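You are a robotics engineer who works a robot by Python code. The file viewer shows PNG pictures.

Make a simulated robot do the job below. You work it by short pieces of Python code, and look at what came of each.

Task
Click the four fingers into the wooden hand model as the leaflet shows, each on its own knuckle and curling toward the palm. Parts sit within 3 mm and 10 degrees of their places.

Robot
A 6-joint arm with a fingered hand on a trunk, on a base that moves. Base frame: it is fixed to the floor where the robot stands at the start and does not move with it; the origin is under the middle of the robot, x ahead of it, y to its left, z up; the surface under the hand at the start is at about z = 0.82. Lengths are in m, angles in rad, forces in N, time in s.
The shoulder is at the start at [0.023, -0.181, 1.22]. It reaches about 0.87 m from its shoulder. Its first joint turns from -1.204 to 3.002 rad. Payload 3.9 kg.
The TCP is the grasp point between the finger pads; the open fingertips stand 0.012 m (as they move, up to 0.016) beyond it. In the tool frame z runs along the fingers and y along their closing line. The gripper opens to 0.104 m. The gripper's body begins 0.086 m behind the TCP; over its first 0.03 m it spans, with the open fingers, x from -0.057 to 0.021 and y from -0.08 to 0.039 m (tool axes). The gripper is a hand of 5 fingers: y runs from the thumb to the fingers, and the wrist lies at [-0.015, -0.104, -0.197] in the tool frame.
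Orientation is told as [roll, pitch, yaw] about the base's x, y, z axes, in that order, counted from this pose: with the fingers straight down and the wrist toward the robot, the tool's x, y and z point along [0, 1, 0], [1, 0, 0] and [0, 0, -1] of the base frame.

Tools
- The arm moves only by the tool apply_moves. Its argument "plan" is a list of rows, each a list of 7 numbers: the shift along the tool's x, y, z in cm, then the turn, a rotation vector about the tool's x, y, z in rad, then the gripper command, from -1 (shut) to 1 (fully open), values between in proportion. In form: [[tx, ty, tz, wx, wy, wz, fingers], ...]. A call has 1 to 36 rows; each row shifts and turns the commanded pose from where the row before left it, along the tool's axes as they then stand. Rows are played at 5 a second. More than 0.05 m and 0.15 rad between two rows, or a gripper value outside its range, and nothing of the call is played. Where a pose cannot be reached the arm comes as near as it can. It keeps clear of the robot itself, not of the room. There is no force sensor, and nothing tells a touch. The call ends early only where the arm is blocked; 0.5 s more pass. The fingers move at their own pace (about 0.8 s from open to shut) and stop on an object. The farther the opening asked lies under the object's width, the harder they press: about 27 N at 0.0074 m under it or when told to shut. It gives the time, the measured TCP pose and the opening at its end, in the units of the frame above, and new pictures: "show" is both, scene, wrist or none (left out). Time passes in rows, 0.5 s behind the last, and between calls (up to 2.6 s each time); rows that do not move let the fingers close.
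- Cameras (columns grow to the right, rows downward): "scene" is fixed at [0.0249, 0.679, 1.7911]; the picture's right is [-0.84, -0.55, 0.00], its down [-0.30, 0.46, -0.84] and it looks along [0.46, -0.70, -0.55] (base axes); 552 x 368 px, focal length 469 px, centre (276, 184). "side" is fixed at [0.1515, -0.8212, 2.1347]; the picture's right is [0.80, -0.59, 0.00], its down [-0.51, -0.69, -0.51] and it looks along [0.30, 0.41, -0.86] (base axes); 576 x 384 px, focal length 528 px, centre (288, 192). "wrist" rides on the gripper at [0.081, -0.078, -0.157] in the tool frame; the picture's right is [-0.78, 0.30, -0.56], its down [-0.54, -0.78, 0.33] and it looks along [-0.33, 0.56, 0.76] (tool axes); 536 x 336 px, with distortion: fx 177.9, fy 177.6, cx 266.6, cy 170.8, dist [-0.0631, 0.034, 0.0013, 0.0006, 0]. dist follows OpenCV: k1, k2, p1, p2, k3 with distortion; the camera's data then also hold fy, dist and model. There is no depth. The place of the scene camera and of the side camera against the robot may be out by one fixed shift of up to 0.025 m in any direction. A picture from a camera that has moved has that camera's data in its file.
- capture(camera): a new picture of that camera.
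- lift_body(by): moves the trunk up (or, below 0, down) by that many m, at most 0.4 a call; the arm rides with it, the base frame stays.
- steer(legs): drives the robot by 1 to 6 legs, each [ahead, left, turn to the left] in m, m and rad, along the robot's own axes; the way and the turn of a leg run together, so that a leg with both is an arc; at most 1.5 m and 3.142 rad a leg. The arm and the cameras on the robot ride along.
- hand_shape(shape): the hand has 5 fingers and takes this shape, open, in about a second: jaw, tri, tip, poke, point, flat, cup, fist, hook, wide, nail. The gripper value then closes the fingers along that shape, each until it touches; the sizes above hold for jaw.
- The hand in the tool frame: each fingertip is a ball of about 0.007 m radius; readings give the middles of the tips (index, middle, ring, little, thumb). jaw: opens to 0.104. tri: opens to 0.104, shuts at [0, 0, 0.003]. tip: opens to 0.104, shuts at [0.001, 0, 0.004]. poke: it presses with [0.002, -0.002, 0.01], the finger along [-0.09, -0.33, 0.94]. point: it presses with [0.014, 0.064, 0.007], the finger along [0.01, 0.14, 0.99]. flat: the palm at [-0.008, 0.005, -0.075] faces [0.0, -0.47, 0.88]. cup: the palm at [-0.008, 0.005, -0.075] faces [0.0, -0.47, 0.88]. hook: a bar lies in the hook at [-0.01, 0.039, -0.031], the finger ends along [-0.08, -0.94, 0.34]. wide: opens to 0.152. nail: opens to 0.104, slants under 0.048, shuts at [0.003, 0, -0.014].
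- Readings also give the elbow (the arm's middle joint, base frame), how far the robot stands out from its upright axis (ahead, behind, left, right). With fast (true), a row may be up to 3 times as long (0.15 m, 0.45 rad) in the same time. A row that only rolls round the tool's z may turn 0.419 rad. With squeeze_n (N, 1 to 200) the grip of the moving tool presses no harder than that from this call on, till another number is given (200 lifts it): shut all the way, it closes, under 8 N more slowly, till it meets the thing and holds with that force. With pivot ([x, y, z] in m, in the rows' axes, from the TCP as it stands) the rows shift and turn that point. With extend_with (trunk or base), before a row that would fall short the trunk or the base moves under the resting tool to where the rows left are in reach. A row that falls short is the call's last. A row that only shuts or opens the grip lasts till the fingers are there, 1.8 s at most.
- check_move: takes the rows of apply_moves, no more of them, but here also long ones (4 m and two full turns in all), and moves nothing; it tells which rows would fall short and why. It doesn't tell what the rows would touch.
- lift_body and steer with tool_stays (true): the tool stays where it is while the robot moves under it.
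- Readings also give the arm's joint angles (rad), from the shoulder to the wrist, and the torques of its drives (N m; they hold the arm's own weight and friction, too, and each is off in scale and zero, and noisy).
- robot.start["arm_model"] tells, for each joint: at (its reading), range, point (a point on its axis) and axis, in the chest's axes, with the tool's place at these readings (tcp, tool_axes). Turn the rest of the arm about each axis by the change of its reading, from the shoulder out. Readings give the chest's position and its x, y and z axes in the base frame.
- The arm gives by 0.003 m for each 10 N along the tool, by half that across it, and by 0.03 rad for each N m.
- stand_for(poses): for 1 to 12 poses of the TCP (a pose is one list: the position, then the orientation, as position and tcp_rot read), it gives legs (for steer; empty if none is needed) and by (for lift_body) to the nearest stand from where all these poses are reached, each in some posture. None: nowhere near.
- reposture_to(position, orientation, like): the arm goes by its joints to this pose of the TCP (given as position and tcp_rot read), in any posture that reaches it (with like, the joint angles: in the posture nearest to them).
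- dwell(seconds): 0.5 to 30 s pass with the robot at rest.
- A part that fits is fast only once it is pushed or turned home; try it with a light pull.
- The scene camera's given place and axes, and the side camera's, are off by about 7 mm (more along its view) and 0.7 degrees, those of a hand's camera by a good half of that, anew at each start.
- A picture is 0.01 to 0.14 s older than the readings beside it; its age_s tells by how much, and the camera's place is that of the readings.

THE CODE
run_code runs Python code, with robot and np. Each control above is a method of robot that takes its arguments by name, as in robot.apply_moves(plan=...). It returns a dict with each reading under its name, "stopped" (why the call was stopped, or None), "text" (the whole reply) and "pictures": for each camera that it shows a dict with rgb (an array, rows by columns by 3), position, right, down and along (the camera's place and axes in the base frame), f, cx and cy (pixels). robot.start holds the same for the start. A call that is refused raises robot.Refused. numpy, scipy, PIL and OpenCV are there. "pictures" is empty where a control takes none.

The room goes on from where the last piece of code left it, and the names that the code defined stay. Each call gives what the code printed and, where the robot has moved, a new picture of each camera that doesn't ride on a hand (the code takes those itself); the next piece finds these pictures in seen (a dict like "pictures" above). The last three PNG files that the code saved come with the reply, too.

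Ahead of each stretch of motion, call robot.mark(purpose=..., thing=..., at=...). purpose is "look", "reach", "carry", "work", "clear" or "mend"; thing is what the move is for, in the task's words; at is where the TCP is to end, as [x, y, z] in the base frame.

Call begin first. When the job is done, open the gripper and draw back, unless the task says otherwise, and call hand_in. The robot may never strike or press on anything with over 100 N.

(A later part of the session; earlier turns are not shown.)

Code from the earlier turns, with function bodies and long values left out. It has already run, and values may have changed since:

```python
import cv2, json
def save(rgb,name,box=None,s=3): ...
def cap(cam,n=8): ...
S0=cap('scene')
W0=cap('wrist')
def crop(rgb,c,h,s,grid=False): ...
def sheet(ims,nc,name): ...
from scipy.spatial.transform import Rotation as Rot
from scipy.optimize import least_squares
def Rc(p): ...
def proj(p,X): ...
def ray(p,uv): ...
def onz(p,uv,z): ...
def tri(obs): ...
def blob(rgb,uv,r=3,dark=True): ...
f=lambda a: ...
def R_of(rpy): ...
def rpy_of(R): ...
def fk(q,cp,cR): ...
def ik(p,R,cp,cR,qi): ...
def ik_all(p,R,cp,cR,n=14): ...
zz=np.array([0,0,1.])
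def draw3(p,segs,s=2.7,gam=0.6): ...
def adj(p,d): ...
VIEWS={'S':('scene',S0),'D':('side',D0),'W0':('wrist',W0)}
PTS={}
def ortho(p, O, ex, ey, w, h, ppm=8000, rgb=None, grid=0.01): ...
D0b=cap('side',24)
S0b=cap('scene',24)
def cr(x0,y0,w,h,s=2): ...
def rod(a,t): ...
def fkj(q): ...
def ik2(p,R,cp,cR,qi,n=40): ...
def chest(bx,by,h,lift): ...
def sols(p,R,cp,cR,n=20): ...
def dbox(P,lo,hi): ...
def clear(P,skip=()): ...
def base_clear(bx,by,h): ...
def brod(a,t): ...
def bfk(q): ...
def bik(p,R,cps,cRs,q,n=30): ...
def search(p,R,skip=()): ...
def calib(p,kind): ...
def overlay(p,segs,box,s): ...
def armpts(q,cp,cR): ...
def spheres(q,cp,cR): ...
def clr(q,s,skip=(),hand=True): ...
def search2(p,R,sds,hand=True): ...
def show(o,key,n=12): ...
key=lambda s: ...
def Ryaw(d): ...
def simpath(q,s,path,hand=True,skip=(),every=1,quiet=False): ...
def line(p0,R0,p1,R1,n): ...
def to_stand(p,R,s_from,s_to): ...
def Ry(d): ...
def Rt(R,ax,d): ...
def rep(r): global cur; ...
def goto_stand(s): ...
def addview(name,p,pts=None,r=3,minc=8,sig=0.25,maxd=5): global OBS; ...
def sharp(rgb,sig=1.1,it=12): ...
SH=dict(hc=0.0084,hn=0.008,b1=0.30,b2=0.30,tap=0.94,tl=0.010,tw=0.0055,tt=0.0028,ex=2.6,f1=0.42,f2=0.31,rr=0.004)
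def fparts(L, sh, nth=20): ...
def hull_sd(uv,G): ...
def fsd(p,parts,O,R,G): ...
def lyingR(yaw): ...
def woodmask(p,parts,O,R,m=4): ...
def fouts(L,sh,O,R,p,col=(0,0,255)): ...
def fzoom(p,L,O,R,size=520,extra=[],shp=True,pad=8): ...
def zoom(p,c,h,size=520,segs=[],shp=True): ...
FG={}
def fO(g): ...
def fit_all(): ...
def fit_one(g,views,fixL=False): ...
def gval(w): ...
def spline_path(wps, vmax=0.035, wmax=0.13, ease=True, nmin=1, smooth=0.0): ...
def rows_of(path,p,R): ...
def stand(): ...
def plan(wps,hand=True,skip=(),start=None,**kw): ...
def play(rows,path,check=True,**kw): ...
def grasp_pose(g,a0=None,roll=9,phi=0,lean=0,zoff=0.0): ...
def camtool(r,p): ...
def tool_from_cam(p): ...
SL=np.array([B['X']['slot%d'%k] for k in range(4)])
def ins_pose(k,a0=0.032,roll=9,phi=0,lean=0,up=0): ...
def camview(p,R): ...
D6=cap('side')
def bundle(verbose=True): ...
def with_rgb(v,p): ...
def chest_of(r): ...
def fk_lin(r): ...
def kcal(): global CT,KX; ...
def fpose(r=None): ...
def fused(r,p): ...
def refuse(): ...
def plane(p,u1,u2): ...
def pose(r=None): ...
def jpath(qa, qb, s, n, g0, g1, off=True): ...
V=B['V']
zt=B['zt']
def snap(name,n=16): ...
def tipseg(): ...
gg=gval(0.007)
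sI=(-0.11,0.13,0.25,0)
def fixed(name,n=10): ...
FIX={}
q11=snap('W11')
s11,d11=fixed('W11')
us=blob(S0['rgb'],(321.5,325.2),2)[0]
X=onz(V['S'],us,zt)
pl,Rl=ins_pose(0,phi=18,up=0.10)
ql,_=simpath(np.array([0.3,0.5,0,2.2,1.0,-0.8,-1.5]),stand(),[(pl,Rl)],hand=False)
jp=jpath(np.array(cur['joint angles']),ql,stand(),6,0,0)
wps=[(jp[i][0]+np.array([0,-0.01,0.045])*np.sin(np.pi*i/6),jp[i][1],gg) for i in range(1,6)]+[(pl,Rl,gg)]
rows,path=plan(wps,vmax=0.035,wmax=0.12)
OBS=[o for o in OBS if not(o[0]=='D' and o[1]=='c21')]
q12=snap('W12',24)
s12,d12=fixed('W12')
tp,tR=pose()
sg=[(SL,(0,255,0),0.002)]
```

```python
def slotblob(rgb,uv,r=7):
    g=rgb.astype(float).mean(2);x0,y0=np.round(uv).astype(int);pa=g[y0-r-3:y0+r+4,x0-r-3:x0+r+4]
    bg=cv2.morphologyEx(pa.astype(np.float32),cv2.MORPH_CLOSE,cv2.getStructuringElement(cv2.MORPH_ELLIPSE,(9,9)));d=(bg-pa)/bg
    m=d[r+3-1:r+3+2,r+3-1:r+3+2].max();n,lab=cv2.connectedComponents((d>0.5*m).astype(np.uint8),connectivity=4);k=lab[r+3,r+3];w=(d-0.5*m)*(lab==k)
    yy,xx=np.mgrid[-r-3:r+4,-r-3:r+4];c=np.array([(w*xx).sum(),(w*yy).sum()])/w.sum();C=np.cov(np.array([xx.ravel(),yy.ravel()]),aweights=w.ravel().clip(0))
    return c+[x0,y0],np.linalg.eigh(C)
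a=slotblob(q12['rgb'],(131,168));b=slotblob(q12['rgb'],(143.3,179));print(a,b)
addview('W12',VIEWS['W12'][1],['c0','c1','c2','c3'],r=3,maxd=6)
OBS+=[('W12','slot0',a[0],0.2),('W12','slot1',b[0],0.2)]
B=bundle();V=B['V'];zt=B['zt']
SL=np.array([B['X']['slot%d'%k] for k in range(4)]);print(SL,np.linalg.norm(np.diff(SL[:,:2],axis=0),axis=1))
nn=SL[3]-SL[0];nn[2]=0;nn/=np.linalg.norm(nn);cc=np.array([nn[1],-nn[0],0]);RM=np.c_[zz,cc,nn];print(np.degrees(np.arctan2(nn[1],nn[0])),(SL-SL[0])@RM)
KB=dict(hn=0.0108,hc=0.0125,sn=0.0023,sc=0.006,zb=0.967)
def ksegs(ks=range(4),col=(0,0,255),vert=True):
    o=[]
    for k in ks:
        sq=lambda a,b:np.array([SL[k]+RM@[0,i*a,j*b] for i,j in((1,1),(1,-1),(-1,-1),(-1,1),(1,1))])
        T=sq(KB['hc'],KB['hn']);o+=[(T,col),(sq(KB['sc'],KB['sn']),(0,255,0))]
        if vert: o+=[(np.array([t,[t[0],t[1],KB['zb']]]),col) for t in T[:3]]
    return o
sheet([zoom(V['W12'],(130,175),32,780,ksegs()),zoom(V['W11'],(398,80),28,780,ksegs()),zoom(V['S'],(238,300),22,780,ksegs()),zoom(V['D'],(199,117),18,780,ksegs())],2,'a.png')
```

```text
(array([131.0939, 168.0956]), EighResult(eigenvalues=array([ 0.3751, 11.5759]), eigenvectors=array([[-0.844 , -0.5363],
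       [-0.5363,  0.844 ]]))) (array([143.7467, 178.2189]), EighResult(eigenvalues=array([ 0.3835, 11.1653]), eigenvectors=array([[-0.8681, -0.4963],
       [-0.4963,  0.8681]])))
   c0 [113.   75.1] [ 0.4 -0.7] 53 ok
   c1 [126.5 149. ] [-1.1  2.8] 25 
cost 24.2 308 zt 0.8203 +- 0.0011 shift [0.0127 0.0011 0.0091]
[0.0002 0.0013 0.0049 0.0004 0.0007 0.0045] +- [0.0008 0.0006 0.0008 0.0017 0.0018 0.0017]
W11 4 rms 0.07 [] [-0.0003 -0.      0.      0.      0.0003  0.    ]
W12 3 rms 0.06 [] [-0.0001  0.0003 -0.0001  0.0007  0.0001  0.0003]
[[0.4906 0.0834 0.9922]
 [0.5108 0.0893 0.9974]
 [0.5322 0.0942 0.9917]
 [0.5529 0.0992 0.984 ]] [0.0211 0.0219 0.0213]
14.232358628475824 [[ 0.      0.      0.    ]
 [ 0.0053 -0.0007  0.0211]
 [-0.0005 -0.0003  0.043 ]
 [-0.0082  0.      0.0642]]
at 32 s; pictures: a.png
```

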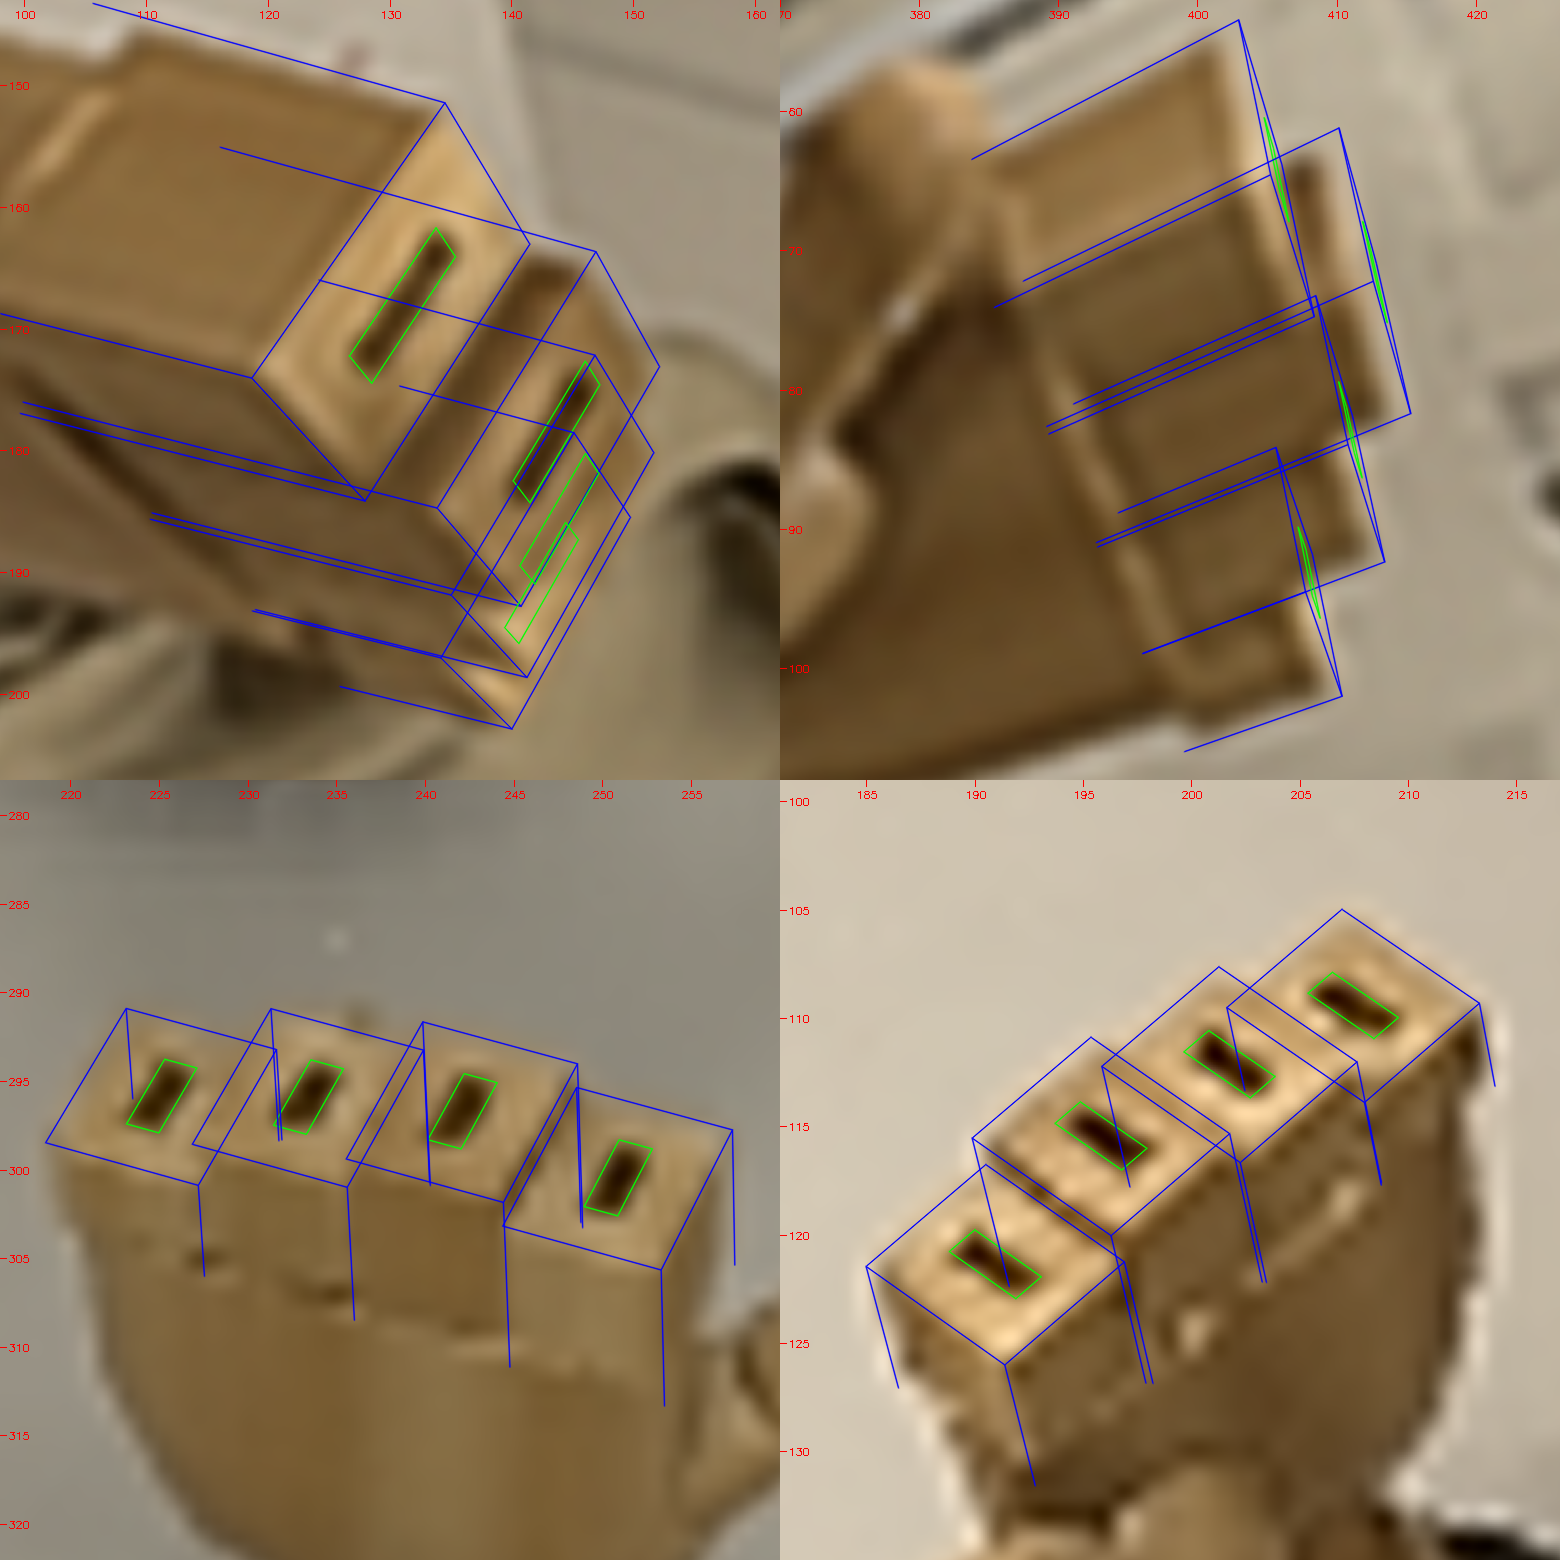

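```python
from scipy.ndimage import map_coordinates
def edge_off(p,uv,nr,rng=2.0,tan=1.0):
    # sub-pixel place of the strongest colour step along the normal nr through uv
    if 'f32' not in p or p.get('f32id')!=id(p['rgb']): p['f32']=p['rgb'].astype(np.float32);p['f32id']=id(p['rgb'])
    t=np.arange(-rng-1,rng+1.01,0.125);tg=np.c_[-nr[:,1],nr[:,0]];pr=0
    for k in(-tan,0,tan):
        P=uv[:,None]+t[None,:,None]*nr[:,None]+k*tg[:,None]
        pr=pr+cv2.remap(p['f32'],P[...,0].astype(np.float32),P[...,1].astype(np.float32),cv2.INTER_CUBIC)/3
    g=np.linalg.norm(pr[:,12:]-pr[:,:-12],axis=2);tt=t[6:-6];k=g.argmax(1);ok=(k>1)&(k<g.shape[1]-2)
    m=g.max(1);w=np.clip(g-0.85*m[:,None],0,None)*(np.abs(tt[None]-tt[k][:,None])<1.0);off=(w*tt).sum(1)/(w.sum(1)+1e-9)
    return off,m*ok
# knuckle model: km=[x,y,yaw,pitch,hc,h0..h3]
def kframe(km):
    n=np.array([np.cos(km[2]),np.sin(km[2]),0]);R=np.c_[zz,[n[1],-n[0],0],n]
    return R,np.array([[km[0],km[1],km[5+k]] for k in range(4)])+np.outer(np.arange(4)*km[3],n)
def kpt(km,spec):
    R,S=kframe(km);spec=np.atleast_2d(spec);k=spec[:,0].astype(int)
    return S[k]+np.c_[spec[:,3],spec[:,1]*km[4],spec[:,2]*km[3]/2]@R.T
def kvisible(km,X,cam):
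    R,S=kframe(km);vis=np.ones(len(X),bool);d=(cam-X)@R;d/=np.linalg.norm(d,axis=1)[:,None]
    for k in range(4):
        o=(X-S[k])@R;lo=np.array([-0.06,-km[4],-km[3]/2])+2e-4;hi=np.array([0,km[4],km[3]/2])-2e-4
        t1=(lo-o)/d;t2=(hi-o)/d;tn=np.minimum(t1,t2).max(1);tf=np.maximum(t1,t2).min(1);vis&=~((tf>tn)&(tf>0))
    return vis
def kedges(km,p,extra_vis=None,minm=9):
    sp=[];dr=[];R,S=kframe(km)
    for k in range(4):
        for s in(-1,1):
            for t in np.linspace(-0.6,0.6,4): sp+=[[k,s,t,0]];dr+=[R[:,2]]
            if km[5+k]>=(km[5+k+s] if 0<=k+s<4 else 0):
                for t in np.linspace(-0.6,0.6,5): sp+=[[k,t,s,0]];dr+=[R[:,1]]
    for k,sn in((0,-1),(3,1)):
        for s in(-1,1):
            for a in np.linspace(-0.004,-(km[5+k]-0.972),4): sp+=[[k,s,sn,a]];dr+=[R[:,0]]
    sp=np.array(sp);dr=np.array(dr);X=kpt(km,sp);v=kvisible(km,X,p['position'])
    uv=proj(p,X);tg=proj(p,X+dr*1e-3)-uv;ln=np.linalg.norm(tg,axis=1);tg/=ln[:,None];nr=np.c_[tg[:,1],-tg[:,0]]
    # drop samples with another edge too near
    v&=ln>0.15
    if extra_vis is not None: v&=extra_vis(X)
    allu=uv[v];alln=nr[v];keep=v.copy()
    for i in np.where(v)[0]:
        d=allu-uv[i];dn=np.abs(d@nr[i]);dt=np.abs(d@tg[i])
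        if ((dn>0.6)&(dn<(3.2 if 'dist' in p else 1.7))&(dt<1.5)&(np.abs(alln@nr[i])>0.8)).any(): keep[i]=False
    off,m=edge_off(p,uv,nr,rng=2.0 if 'dist' in p else 1.2,tan=1.0 if 'dist' in p else 0.7);keep&=m>minm
    return sp[keep],(uv+off[:,None]*nr)[keep],nr[keep],m[keep]
km=np.r_[SL[0,:2],np.radians(14),0.0214,0.0116,SL[:,2]-0.0003]
EDG={}
def bundle2(names=None,verbose=1,sig_e=0.45):
    global km,B,V,zt,SL,RM,nn,cc
    names=[n for n in PTS if not n.startswith('slot')]; wv=[v for v in VIEWS if VIEWS[v][0]=='wrist' and (v in EDG or any(o[0]==v for o in OBS))]
    def unpack(x):
        C={'scene':x[0:6],'side':x[6:12],'wrist':x[12:18]}; sh=x[18:21]; zt=x[21];k_=x[22:31];o=32; V={}
        for v,(k,p) in VIEWS.items():
            if k=='wrist' and v not in wv: continue
            if k!='wrist': q=adj(p,C[k]);q['position']=q['position']+sh
            else: j=wv.index(v); q=adj(p,C[k]+x[o+6*j:o+6*j+6])
            V[v]=q
        o+=6*len(wv); X={n:x[o+3*i:o+3*i+3] for i,n in enumerate(names)}
        for k,s in enumerate(kframe(k_)[1]): X['slot%d'%k]=s+[0,0,x[31]]
        return C,sh,zt,V,X,x[32:o].reshape(-1,6),k_
    OB={v:[o for o in OBS if o[0]==v] for v in VIEWS}
    def res(x):
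        C,sh,zt,V,X,dv,k_=unpack(x); r=[]
        for v,ob in OB.items():
            if ob: r.append(((proj(V[v],np.array([X[o[1]] for o in ob]))-np.array([o[2] for o in ob]))/np.array([o[3] for o in ob])[:,None]).ravel())
        for v,(sp,uv,nr,m) in EDG.items(): r.append(((proj(V[v],kpt(k_,sp))-uv)*nr).sum(1)/(sig_e*np.sqrt(1+(20/m)**2)))
        for k in('scene','side'): r.append(C[k]/np.array([.005,.005,.009,.009,.009,.009]))
        r.append(C['wrist']/np.array([.002,.002,.004,.005,.005,.005])); r.append(sh/0.015); r.append([(zt-0.82)/0.002,x[31]/0.0005])
        r.append((dv/np.array([.0005]*3+[.0013]*3)).ravel())
        r.append([(X[n][2]-zt-0.0007)/0.0005 for n in names if PTS[n][1]])
        return np.concatenate(r)
    x0=np.r_[B['C']['scene'],B['C']['side'],B['C']['wrist'],B['sh'],zt,km,0,np.zeros(6*len(wv)),np.concatenate([PTS[n][0] for n in names])]
    r=least_squares(res,x0,loss='soft_l1',f_scale=1.0,x_scale=0.001,max_nfev=8)
    C,sh,zt,V2,X,dv,km=unpack(r.x)
    for n in names: PTS[n]=(X[n],PTS[n][1])
    sd=np.sqrt(np.diag(np.linalg.pinv(r.jac.T@r.jac)));B=dict(C=C,sh=sh,zt=zt,V=V2,X=X)
    for v in VIEWS: V[v]=V2[v] if v in V2 else calib(VIEWS[v][1],'wrist')
    RM,SL=kframe(km);nn=RM[:,2];cc=RM[:,1]
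    print('cost %.1f'%r.cost,len(r.fun),'zt %.4f'%zt,'wrist',C['wrist'],'\n km',km,'dz',r.x[31],'\n sd',sd[22:31])
    if verbose:
        for v,(sp,uv,nr,m) in EDG.items(): print('  edges',v,len(m),'med|e| %.2f'%np.median(np.abs(((proj(V[v],kpt(km,sp))-uv)*nr).sum(1))),dv[wv.index(v)] if v in wv else '')
        print('  big',[(o[0],o[1],np.round(proj(V[o[0]],X[o[1]])[0]-o[2],1)) for o in OBS if np.abs(proj(V[o[0]],X[o[1]])[0]-o[2]).max()>0.6])
VIEWS['S']=('scene',S0b);VIEWS['D']=('side',D0b);V['S']['rgb']=S0b['rgb'];V['D']['rgb']=D0b['rgb']
for it in range(2):
    for v in('S','D','W11','W12'): EDG[v]=kedges(km,V[v])
    bundle2()
def ksegs(ks=range(4),col=(0,0,255),p=None):
    o=[];R,S=kframe(km)
    for k in ks:
        sq=lambda a,b:np.array([S[k]+R@[0,i*a,j*b] for i,j in((1,1),(1,-1),(-1,-1),(-1,1),(1,1))])
        T=sq(km[4],km[3]/2);es=[(T[i],T[i+1],col) for i in range(4)]+[(t,np.r_[t[:2],0.968],col) for t in T[:4]];T=sq(0.006,0.002);es+=[(T[i],T[i+1],(0,255,0)) for i in range(4)]
        for a,b,c in es:
            X=a+np.linspace(0,1,12)[:,None]*(b-a);v=kvisible(km,X,p['position'])
            if v.sum()>2: o.append((X[v],c))
    return o
sheet([zoom(V[v],c,h,780,ksegs(p=V[v])) for v,c,h in(('W12',(130,175),32),('W11',(398,80),28),('S',(238,300),22),('D',(199,117),18))],2,'a.png')
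```

```text
cost 60.9 482 zt 0.8205 wrist [ 0.0001  0.0014  0.0047 -0.0001  0.      0.0037] 
 km [0.4913 0.0843 0.2451 0.0212 0.0121 0.991  0.9962 0.9912 0.9832] dz 0.00042594921901247467 
 sd [0.0007 0.0007 0.0045 0.0001 0.0001 0.0007 0.0007 0.0007 0.0007]
  edges S 46 med|e| 0.23 
  edges D 55 med|e| 0.12 
  edges W11 46 med|e| 0.15 [-0.0001  0.     -0.0001 -0.0006 -0.0005 -0.0009]
  edges W12 44 med|e| 0.23 [-0.0002  0.0001 -0.0001  0.0005  0.0001 -0.0001]
  big [('W0', 'c12', array([0.7, 0. ])), ('W2', 'c6', array([ 1.2, -0.2])), ('W12', 'slot1', array([-0.3,  0.8]))]
cost 59.8 491 zt 0.8205 wrist [ 0.0001  0.0014  0.0047 -0.0001 -0.      0.0036] 
 km [0.4915 0.0844 0.2458 0.0211 0.0121 0.9909 0.9962 0.9911 0.9831] dz 0.00041896500950387727 
 sd [0.0007 0.0007 0.0045 0.0001 0.0001 0.0007 0.0007 0.0007 0.0007]
  edges S 51 med|e| 0.22 
  edges D 57 med|e| 0.12 
  edges W11 48 med|e| 0.16 [-0.0001 -0.     -0.0001 -0.0006 -0.0005 -0.0008]
  edges W12 44 med|e| 0.21 [-0.0002  0.0001 -0.0001  0.0005  0.0002 -0.0001]
  big [('W0', 'c12', array([0.7, 0. ])), ('W2', 'c6', array([ 1.2, -0.2])), ('W12', 'slot1', array([-0.3,  0.7]))]
at 32 s; pictures: a.png
```

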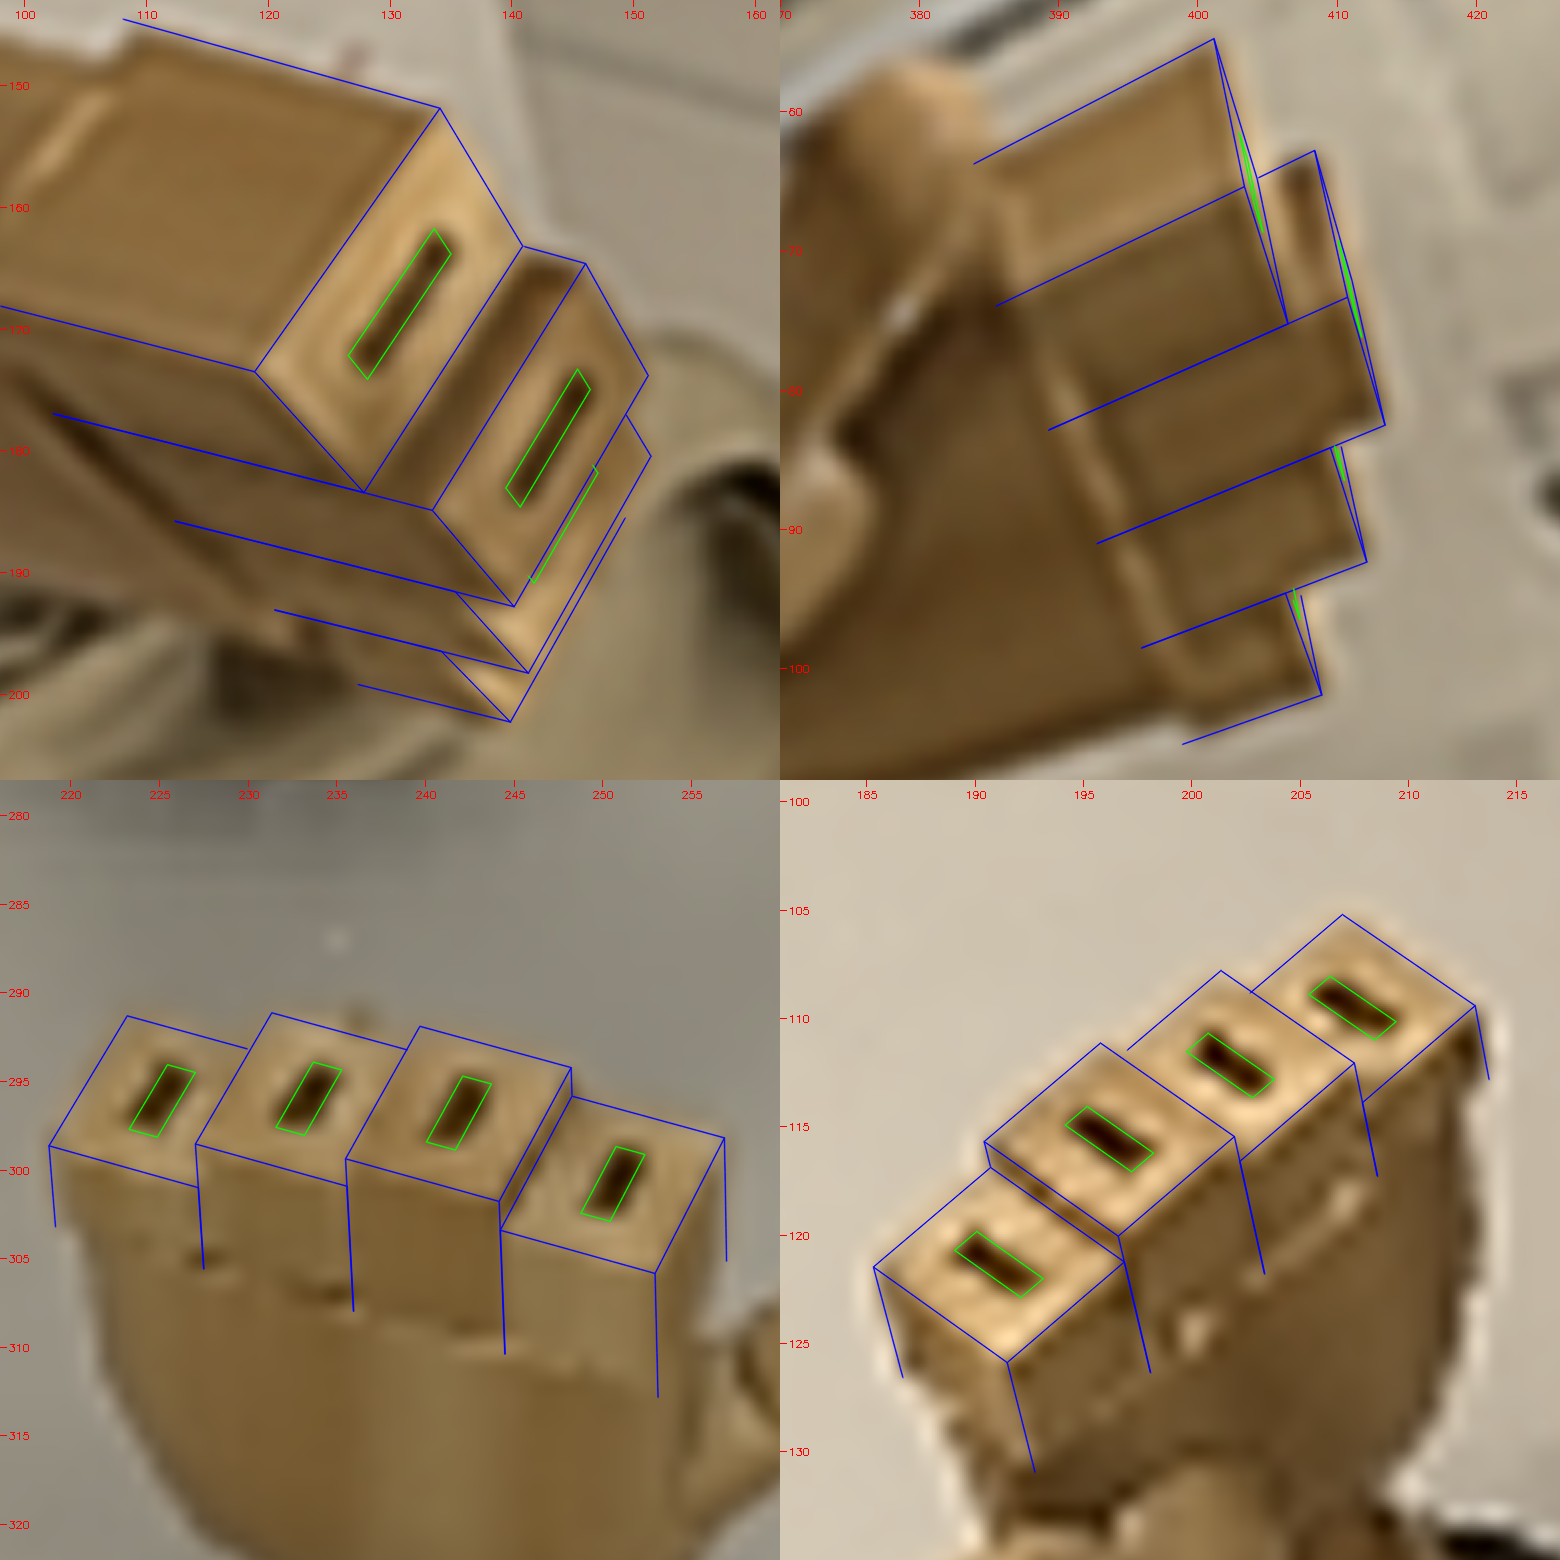

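```python
def darkmask(p):
    im=p['rgb'].astype(float);ch=(im[...,0]-im[...,2])/(im.sum(2)+10);return (ch<0.085)&(im.mean(2)<125)
def fedges(p,L,O,R,parts_use=(0,1,2,3),step=1.5,valid=None,minm=14,rng=2.0):
    parts=fparts(L,SH)[0];UV=[proj(p,O+v@R.T) for v in parts];out=[];dm=darkmask(p);wr='dist' in p
    for i in parts_use:
        uv=UV[i];h=uv[cv2.convexHull((uv*256).astype(np.int32),returnPoints=False).ravel()];h=np.r_[h,h[:1]]
        s=np.r_[0,np.cumsum(np.linalg.norm(np.diff(h,axis=0),axis=1))];t=np.arange(0.3,s[-1],step if wr else 1.0)
        at=lambda t:np.c_[np.interp(t%s[-1],s,h[:,0]),np.interp(t%s[-1],s,h[:,1])]
        P=at(t);d=1.2 if wr else 0.7;t1=at(t+d)-P;t0=P-at(t-d);tg=t1+t0;tg/=np.linalg.norm(tg,axis=1)[:,None];nr=np.c_[tg[:,1],-tg[:,0]]
        nr*=np.sign(((P-h[:-1].mean(0))*nr).sum(1))[:,None]
        ok=(t0*t1).sum(1)/(np.linalg.norm(t0,axis=1)*np.linalg.norm(t1,axis=1))>0.8
        for j in range(4):
            if j!=i: ok&=hull_sd(UV[j],P+nr*0.8)>(1.3 if wr else 0.6)
        ins=np.round(P-nr*(2.0 if wr else 1.0)).astype(int).clip([0,0],[dm.shape[1]-1,dm.shape[0]-1]);ok&=~dm[ins[:,1],ins[:,0]]
        if valid is not None: ok&=valid(P)
        off,m=edge_off(p,P,nr,rng=rng if wr else 1.3,tan=0.7 if wr else 0.4);ok&=m>minm
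        out.append((i,(P+off[:,None]*nr)[ok],m[ok]))
    return out
def fres(p,parts,O,R,E,sig=0.35): 
    return np.concatenate([hull_sd(proj(p,O+parts[i]@R.T),P)/(sig*np.sqrt(1+(25/m)**2)) for i,P,m in E if len(P)]+[np.zeros(0)])
def ezoom(p,L,O,R,E,size=520,c=None,h=None):
    uv=proj(p,O+np.concatenate(fparts(L,SH)[0])@R.T)
    if c is None: c=(uv.min(0)+uv.max(0))/2;h=int((uv.max(0)-uv.min(0)).max()/2+5)
    im=zoom(p,c,h,size,fouts(L,SH,O,R,p));s=size/(2*h)
    for i,P,m in E:
        for u in (P-(np.round(c)-h))*s: cv2.circle(im,(int(round(u[0])),int(round(u[1]))),2,(255,0,0),-1)
    return im
sets=[('C','W2'),('C','W3'),('C','W4'),('D','W1'),('B','W6'),('B','W7'),('B','W8'),('A','W6')]
G={}
for k,v in sets:
    g=FG[k].copy()
    if k=='C': g[:3]=[0.7216,-0.2864,2.912]
    if k=='B': g[:3]+=[0.0012,0.0003,0]
    if k=='D': g=fit_one(g,[(V['W1'],'W1')])
    G[k,v]=g
LL={'A':0.088,'B':0.0762,'C':0.0762,'D':0.0585}
free=['hc','hn','b1','b2','tap','tl','tw','tt','ex','rr','f1']
def fO(g,hn=None): return np.array([g[0],g[1],zt+(hn or SH['hn'])]),lyingR(g[2])
for it in range(3):
    E={kv:fedges(V[kv[1]],LL[kv[0]],*fO(G[kv]),parts_use=(0,1,2,3) if kv[1] in('W1','W2','W6') else (0,1,2)) for kv in sets}
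    s0_=np.array([SH[f] for f in free]);pri=np.array([.001,.001,.05,.05,.03,.001,.001,.001,.3,.001,.003]);nS=len(sets)
    def res(x):
        sh=dict(SH);sh.update(zip(free,x[3*nS+4:]));r=[(x[3*nS+4:]-s0_)/pri]
        for i,(k,v) in enumerate(sets): r.append(fres(V[v],fparts(x[3*nS+'ABCD'.index(k)],sh)[0],*fO(x[3*i:3*i+3],sh['hn']),E[k,v]))
        return np.concatenate(r)
    r=least_squares(res,np.r_[np.concatenate([G[kv][:3] for kv in sets]),[LL[k] for k in 'ABCD'],s0_],x_scale=np.r_[[.001,.001,.02]*nS,[.001]*4,pri],loss='soft_l1',max_nfev=10)
    for i,kv in enumerate(sets): G[kv][:3]=r.x[3*i:3*i+3]
    LL=dict(zip('ABCD',r.x[3*nS:3*nS+4]));SH.update(zip(free,r.x[3*nS+4:]))
print(r.cost,len(r.fun),G,LL,{k:round(float(v),4) for k,v in SH.items()})
sheet([ezoom(V[v],LL[k],*fO(G[k,v]),E[k,v],size=400) for k,v in sets],4,'a.png')
```

```text
207.32624981807425 523 {('C', 'W2'): array([ 0.721 , -0.287 ,  2.9362,  0.077 ]), ('C', 'W3'): array([ 0.7219, -0.2875,  2.8873,  0.077 ]), ('C', 'W4'): array([ 0.7215, -0.2869,  2.8925,  0.077 ]), ('D', 'W1'): array([ 0.467 , -0.5637, -2.4634,  0.0589]), ('B', 'W6'): array([ 0.6758, -0.0935,  0.4464,  0.076 ]), ('B', 'W7'): array([ 0.6763, -0.0918,  0.377 ,  0.076 ]), ('B', 'W8'): array([ 0.6751, -0.0927,  0.4166,  0.076 ]), ('A', 'W6'): array([ 0.8242,  0.0222, -0.6832,  0.0873])} {'A': np.float64(0.08732796854787546), 'B': np.float64(0.07612292036136468), 'C': np.float64(0.07579068790418651), 'D': np.float64(0.06056447915633798)} {'hc': 0.0076, 'hn': 0.008, 'b1': 0.2893, 'b2': 0.4671, 'tap': 0.9444, 'tl': 0.0111, 'tw': 0.0045, 'tt': 0.0027, 'ex': 5.3009, 'f1': 0.423, 'f2': 0.31, 'rr': 0.0049, 'bw': 0.3813, 'bs': 0.3357}
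at 32 s; pictures: a.png
```

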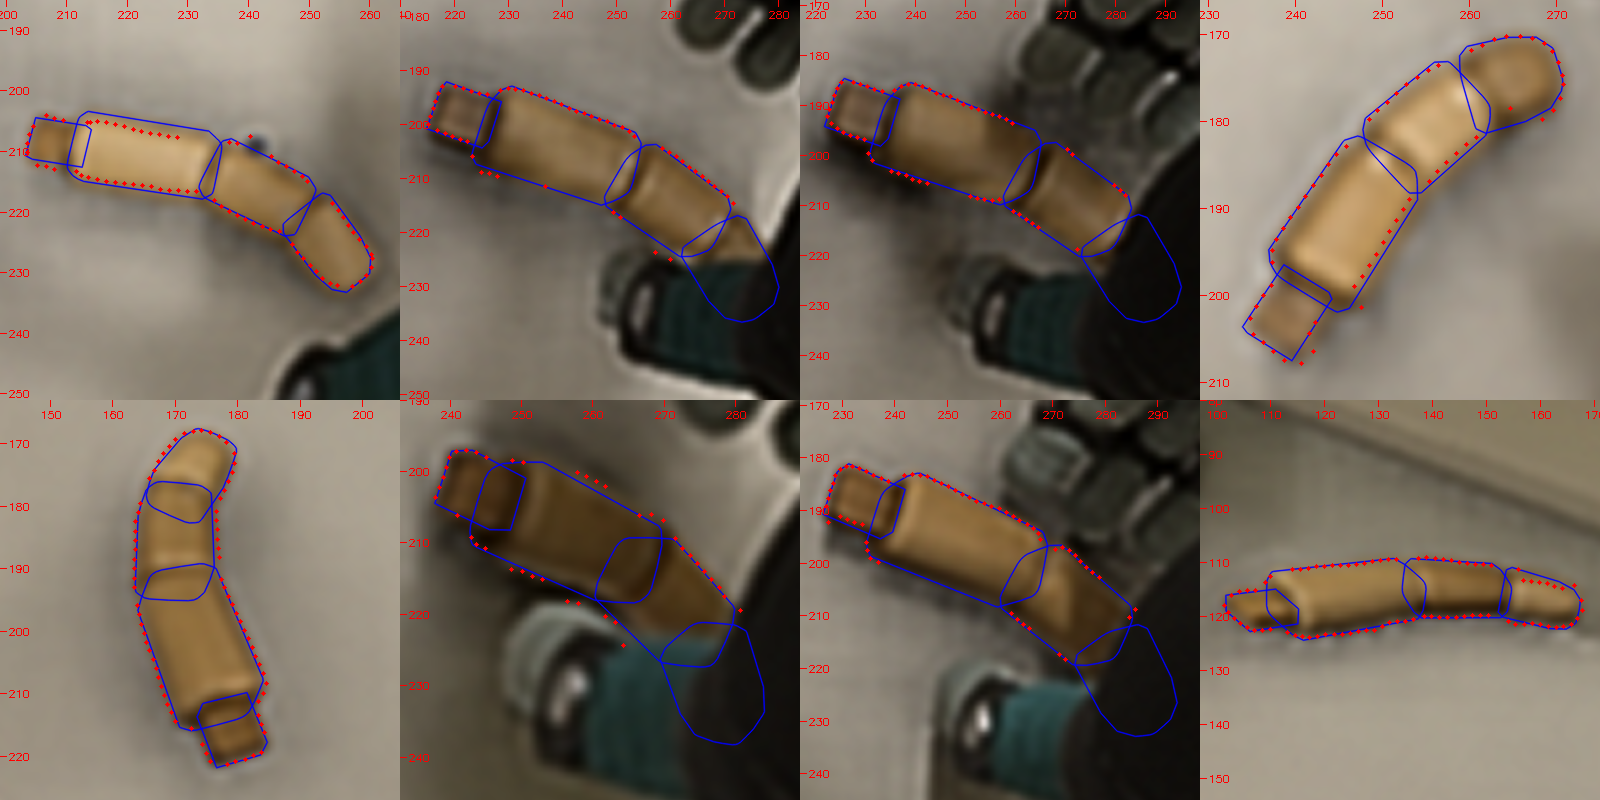

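```python
SH.update(hc=0.0081,hn=0.008,b1=0.295,b2=0.33,tap=0.955,tl=0.0103,tw=0.005,tt=0.002,ex=2.5,rr=0.004,f1=0.42)
LL={'A':0.0875,'B':0.076,'C':0.076,'D':0.0595}
def chroma_img(p):
    im=p['rgb'].astype(np.float32);return (im[...,0]-im[...,2])/(im.sum(2)+15)
def edge_off2(p,uv,nr,rng=2.0,tan=0.7):
    # edge of a wood part: the place where the colour is half way from just inside to just outside
    f=p['rgb'].astype(np.float32);t=np.arange(-rng-1.5,rng+1.51,0.125);tg=np.c_[-nr[:,1],nr[:,0]];pr=0
    for k in(-tan,0,tan):
        P=uv[:,None]+t[None,:,None]*nr[:,None]+k*tg[:,None];pr=pr+cv2.remap(f,P[...,0].astype(np.float32),P[...,1].astype(np.float32),cv2.INTER_CUBIC)/3
    d=1.8 if 'dist' in p else 1.2
    wi=pr[:,np.argmin(np.abs(t+d))];bo=pr[:,np.argmin(np.abs(t-d-0.4))]
    w=wi/np.linalg.norm(wi,axis=1)[:,None];bp=bo-(bo*w).sum(1)[:,None]*w;mb=np.linalg.norm(bp,axis=1)
    s=(pr*(bp/mb[:,None])[:,None]).sum(2)   # the part of the colour that wood cannot give, whatever its shading
    dark=bo.mean(1)<0.6*wi.mean(1)
    s[dark]=-pr[dark].mean(2);mb[dark]=(wi.mean(1)-bo.mean(1))[dark]*0.4
    g=s[:,12:]-s[:,:-12];tt=t[6:-6];g=g*(np.abs(tt)<=rng);k=g.argmax(1);m=g.max(1)
    ww=np.clip(g-0.8*m[:,None],0,None)*(np.abs(tt[None]-tt[k][:,None])<1.0);off=(ww*tt).sum(1)/(ww.sum(1)+1e-9)
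    return off,mb*3*(np.abs(tt[k])<rng-0.15)
edge_off_orig=edge_off
def fedges2(*a,**k):
    global edge_off
    edge_off=edge_off2
    try: return fedges(*a,**k)
    finally: edge_off=edge_off_orig
def toolpose(v):
    # tool pose implied by the calibrated wrist view
    q=adj(V[v],-B['C']['wrist']);return tool_from_cam(q)
def inhand_world(h,tp,tR): return tp+tR@h[0],tR@h[1]
def hmove(h,x): return (h[0]+x[:3]+h[1]@[0.03,0,0]-Rot.from_rotvec(x[3:6]).as_matrix()@h[1]@[0.03,0,0],Rot.from_rotvec(x[3:6]).as_matrix()@h[1])
# the finger as it lay, in the tool frame at the grasp
g=np.r_[FG['B'][:3],0.076]
for it in range(4):
    E8=fedges2(V['W8'],0.076,*fO(g),parts_use=(0,1,2))
    g[:3]=least_squares(lambda x:fres(V['W8'],fparts(0.076,SH)[0],*fO(x),E8),g[:3],x_scale=[.001,.001,.02],loss='soft_l1').x
tp,tR=toolpose('W8');O,R=fO(g);h0=(tR.T@(O-tp),tR.T@R);print(g,h0)
def fit_hand(h,L,views,prior=None,sig=[.0015,.0015,.001,.05,.04,.05],its=4):
    prior=prior or h;parts=fparts(L,SH)[0];x=np.zeros(7)
    for it in range(its):
        hh=hmove(prior,x);Es=[fedges2(p,L,*inhand_world(hh,*tl),parts_use=pu,valid=vf) for p,tl,pu,vf in views]
        def res(x):
            hh=hmove(prior,x);return np.concatenate([fres(p,parts,*inhand_world(hh,*tl),E,0.35 if 'dist' in p else 0.3)-(x[6]/0.45 if 'dist' in p else 0) for (p,tl,pu,vf),E in zip(views,Es)]+[x/np.r_[sig,0.2]])
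        r=least_squares(res,x,x_scale=np.r_[sig,0.2],loss='soft_l1',max_nfev=10);x=r.x
    hh=hmove(prior,x);print('dx',x,'\n sd',np.sqrt(np.diag(np.linalg.inv(r.jac.T@r.jac))),'cost %.1f/%d'%(r.cost,len(r.fun)),'\n tenon tip',hh[0]+hh[1]@[-SH['tl'],0,0],'base',hh[0],'a',hh[1][:,0],'n',hh[1][:,2])
    return hh,Es
def FX(name,i): q=dict(V['SD'[i]]);q['rgb']=FIX[name][i]['rgb'];return q
t11=toolpose('W11');t12=toolpose('W12')
vs=[(V['W11'],t11,(0,1),None),(FX('W11',0),t11,(0,1),lambda P:P[:,0]>335),(FX('W11',1),t11,(0,),lambda P:P[:,1]>232.5)]
h11,Es=fit_hand(h0,0.076,vs)
ims=[ezoom(V['W8'],0.076,*fO(g),E8,520,(250,198),28)]+[ezoom(p,0.076,*inhand_world(h11,*tl),E,520,c,h_) for (p,tl,_,_),E,c,h_ in zip(vs,Es,[(250,198),(336,284),(221,232)],[28,13,10])]
vs=[(V['W12'],t12,(0,1),None),(FX('W12',0),t12,(0,),lambda P:P[:,1]>270),(FX('W12',1),t12,(3,),lambda P:P[:,0]>185)]
h12,Es=fit_hand(h11,0.076,vs,sig=[.0007,.0007,.0005,.04,.02,.02])
ims+=[ezoom(p,0.076,*inhand_world(h12,*tl),E,520,c,h_) for (p,tl,_,_),E,c,h_ in zip(vs,Es,[(250,198),(254,266),(184,85)],[28,12,13])]
sheet(ims[:6],3,'a.png');sheet(ims[6:],1,'b.png')
```

```text
[ 0.6746 -0.0933  0.4428  0.076 ] (array([ 0.0313, -0.0019,  0.0032]), array([[-0.9866, -0.1632,  0.0005],
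       [ 0.1632, -0.9866, -0.0031],
       [ 0.001 , -0.003 ,  1.    ]]))
dx [-0.0001 -0.0037 -0.0011  0.1058  0.0161  0.0316  0.2106] 
 sd [0.0002 0.0003 0.0007 0.059  0.0247 0.0128 0.0949] cost 25.4/89 
 tenon tip [ 0.0415 -0.006   0.0008] base [ 0.0313 -0.0046  0.0011] a [-0.991   0.1302  0.0325] n [ 0.0184 -0.1084  0.9939]
dx [-0.0004 -0.0001  0.0013 -0.0158  0.0168  0.0046  0.127 ] 
 sd [0.0002 0.0002 0.0004 0.0315 0.0096 0.0062 0.0834] cost 26.1/82 
 tenon tip [ 0.0411 -0.0059  0.0015] base [ 0.0309 -0.0046  0.002 ] a [-0.9909  0.1262  0.0472] n [ 0.0356 -0.0926  0.9951]
at 32 s; pictures: a.png, b.png
```

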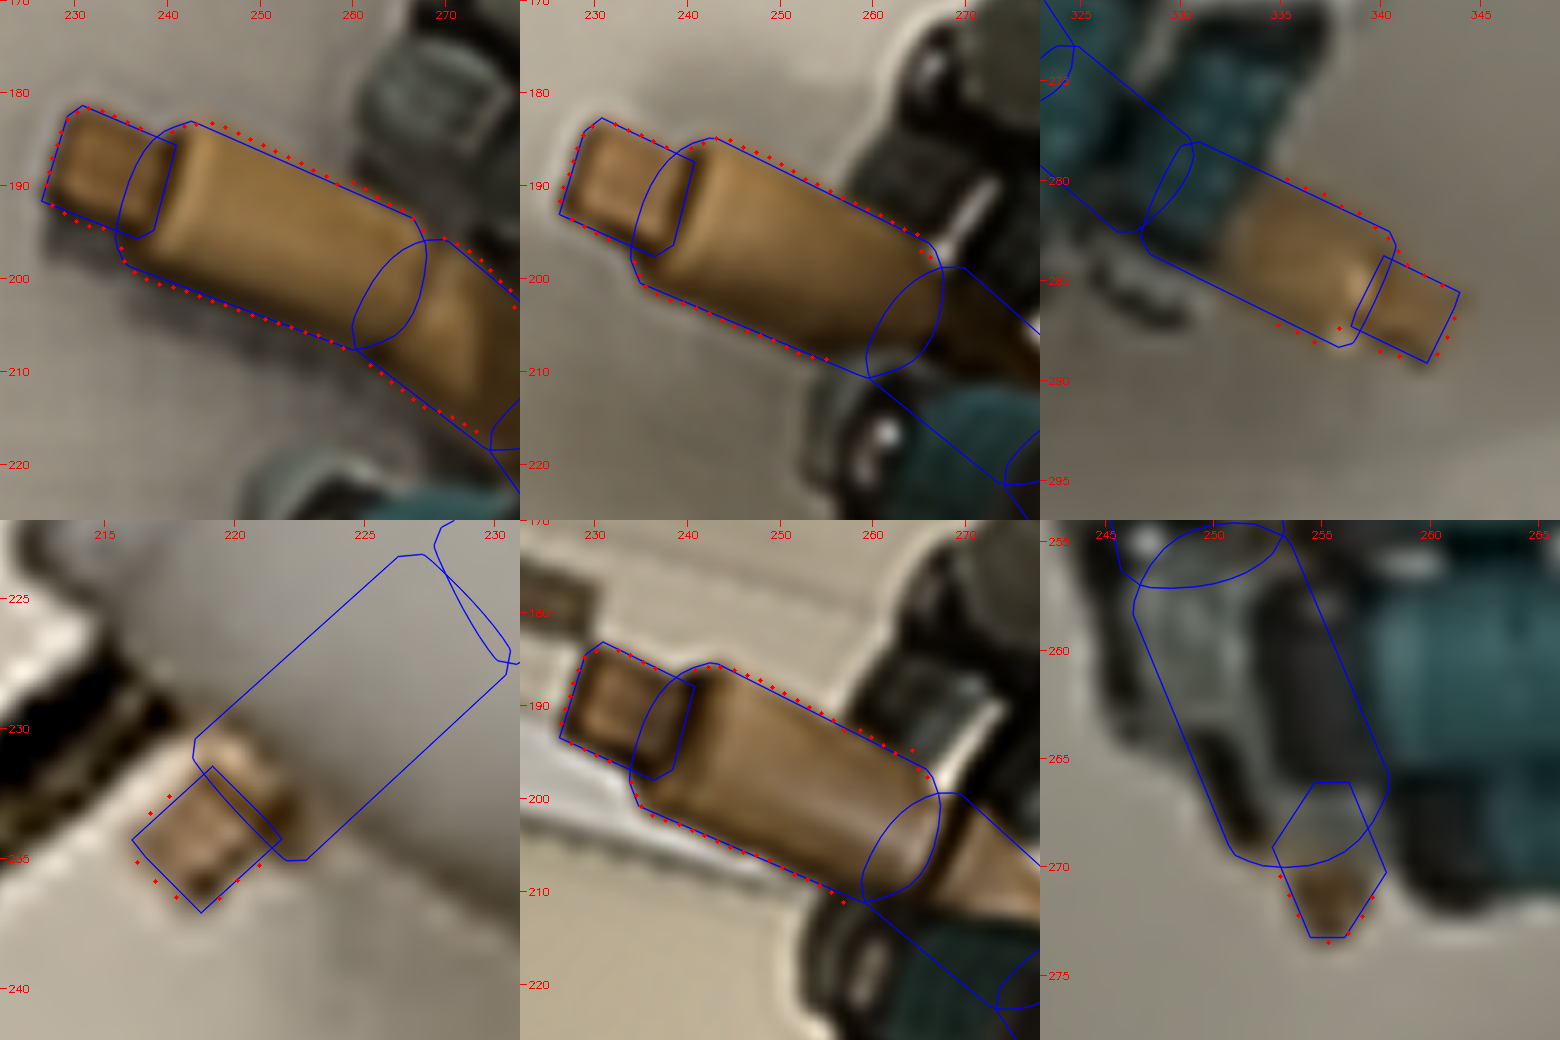

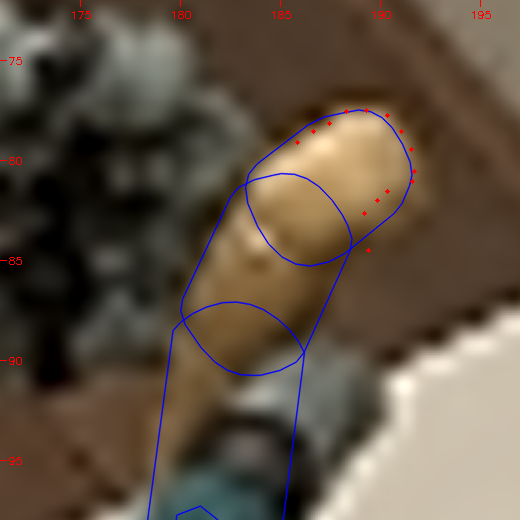

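```python
def target(h,k,gap,dn=0,dc=0):
    # tool pose that puts the finger's shoulder 'gap' over knuckle k
    tR=RM@h[1].T;return SL[k]+RM@[gap,dc,dn]-tR@h[0],tR
pT,RT=target(h12,0,0.0153);print(pT,np.degrees(rpy_of(RT)))
tp,tR=toolpose('W12')
rows,path=plan([(pT+[0,0,0.02],RT,gg),(pT,RT,gg)],hand=False,start=(tp,tR),vmax=0.018,wmax=0.08)
rows.append([0,0,0,0,0,0,gg]);r=play(rows,path)
q13=snap('W13',24);s13,d13=fixed('W13');tp,tR=pose();O,R=inhand_world(h12,tp,tR)
def look(name,h,L,k,tl=None):
    q=V[name];tp,tR=tl or toolpose(name);O,R=inhand_world(h,tp,tR);s,d=FX(name,0),FX(name,1)
    print('tenon tip rel slot (a,c,n) mm',((O+R@[-SH['tl'],0,0]-SL[k])@RM*1e3).round(1),'shoulder',((O-SL[k])@RM*1e3).round(1),'tilt deg',np.degrees(Rot.from_matrix(RM.T@R).as_rotvec()).round(1))
    sheet([zoom(q,proj(q,SL[k]+[0,0,.008])[0],40,780,ksegs(p=q)+fouts(L,SH,O,R,q,(255,0,0))[:2]),zoom(q,proj(q,SL[k]+[0,0,.008])[0],40,780),
      zoom(s,proj(s,SL[k]+[0,0,.02])[0],26,780,ksegs(p=s)+fouts(L,SH,O,R,s,(255,0,0))[::3]),zoom(d,proj(d,SL[k]+[0,0,.03])[0],24,780,ksegs(p=d)+fouts(L,SH,O,R,d,(255,0,0))[::3])],2,'a.png')
look('W13',h12,0.076,0);save(q13['rgb'],'b.png',None,3)
```

```text
[0.488  0.084  1.0373] [-92.7254  -7.2526 109.4387]
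7 rows [ 0.15  0.49  2.08  1.46 -0.6  -2.22] {'mg': 0.28, 'sv': 0.042, 'e': 0.0001, 'mthumb': 0.026}
check: every row is in reach
fingertips at the last pose, as now bent (base frame): [[0.487, 0.097, 1.034], [0.487, 0.093, 1.05], [0.486, 0.086, 1.066], [0.473, 0.083, 1.081], [0.495, 0.071, 1.036]]
t 33.7 stopped None | p [0.489, 0.0833, 1.0364] rot [-1.617, -0.131, 1.909] w 0.0096 
 q [0.152, 0.461, 0.0, 2.091, 1.424, -0.628, -2.204] base [-0.1089, 0.1258, 0.248] chest [-0.1247, 0.117, 1.2233] [0.9696, 0.2404, -0.0467] 
 tq [8.73, 6.3, 0.17, 6.54, -0.13, 0.78, 0.26]
 err mm [ 1.5 -1.6 -0.7] deg [ 0.19  0.27 -0.  ]
 tips [[0.0052, 0.0107, 0.0044], [-0.0115, 0.0112, 0.0029], [-0.0281, 0.007, -0.0003], [-0.0435, 0.0094, -0.0127], [0.0002, -0.0143, 0.0028]]
kcal rms [0.0007 0.0008 0.0009 0.0012 0.0012 0.0012] 30
W13 fk [0.489  0.0829 1.0362] cam [0.488  0.0837 1.0357] read [0.489, 0.0833, 1.0364]
tenon tip rel slot (a,c,n) mm [3.8 0.8 0.4] shoulder [14.1  0.8  0.4] tilt deg [ 0.1 -0.2  0.3]
at 34 s; pictures: scene, side, a.png, b.png
```

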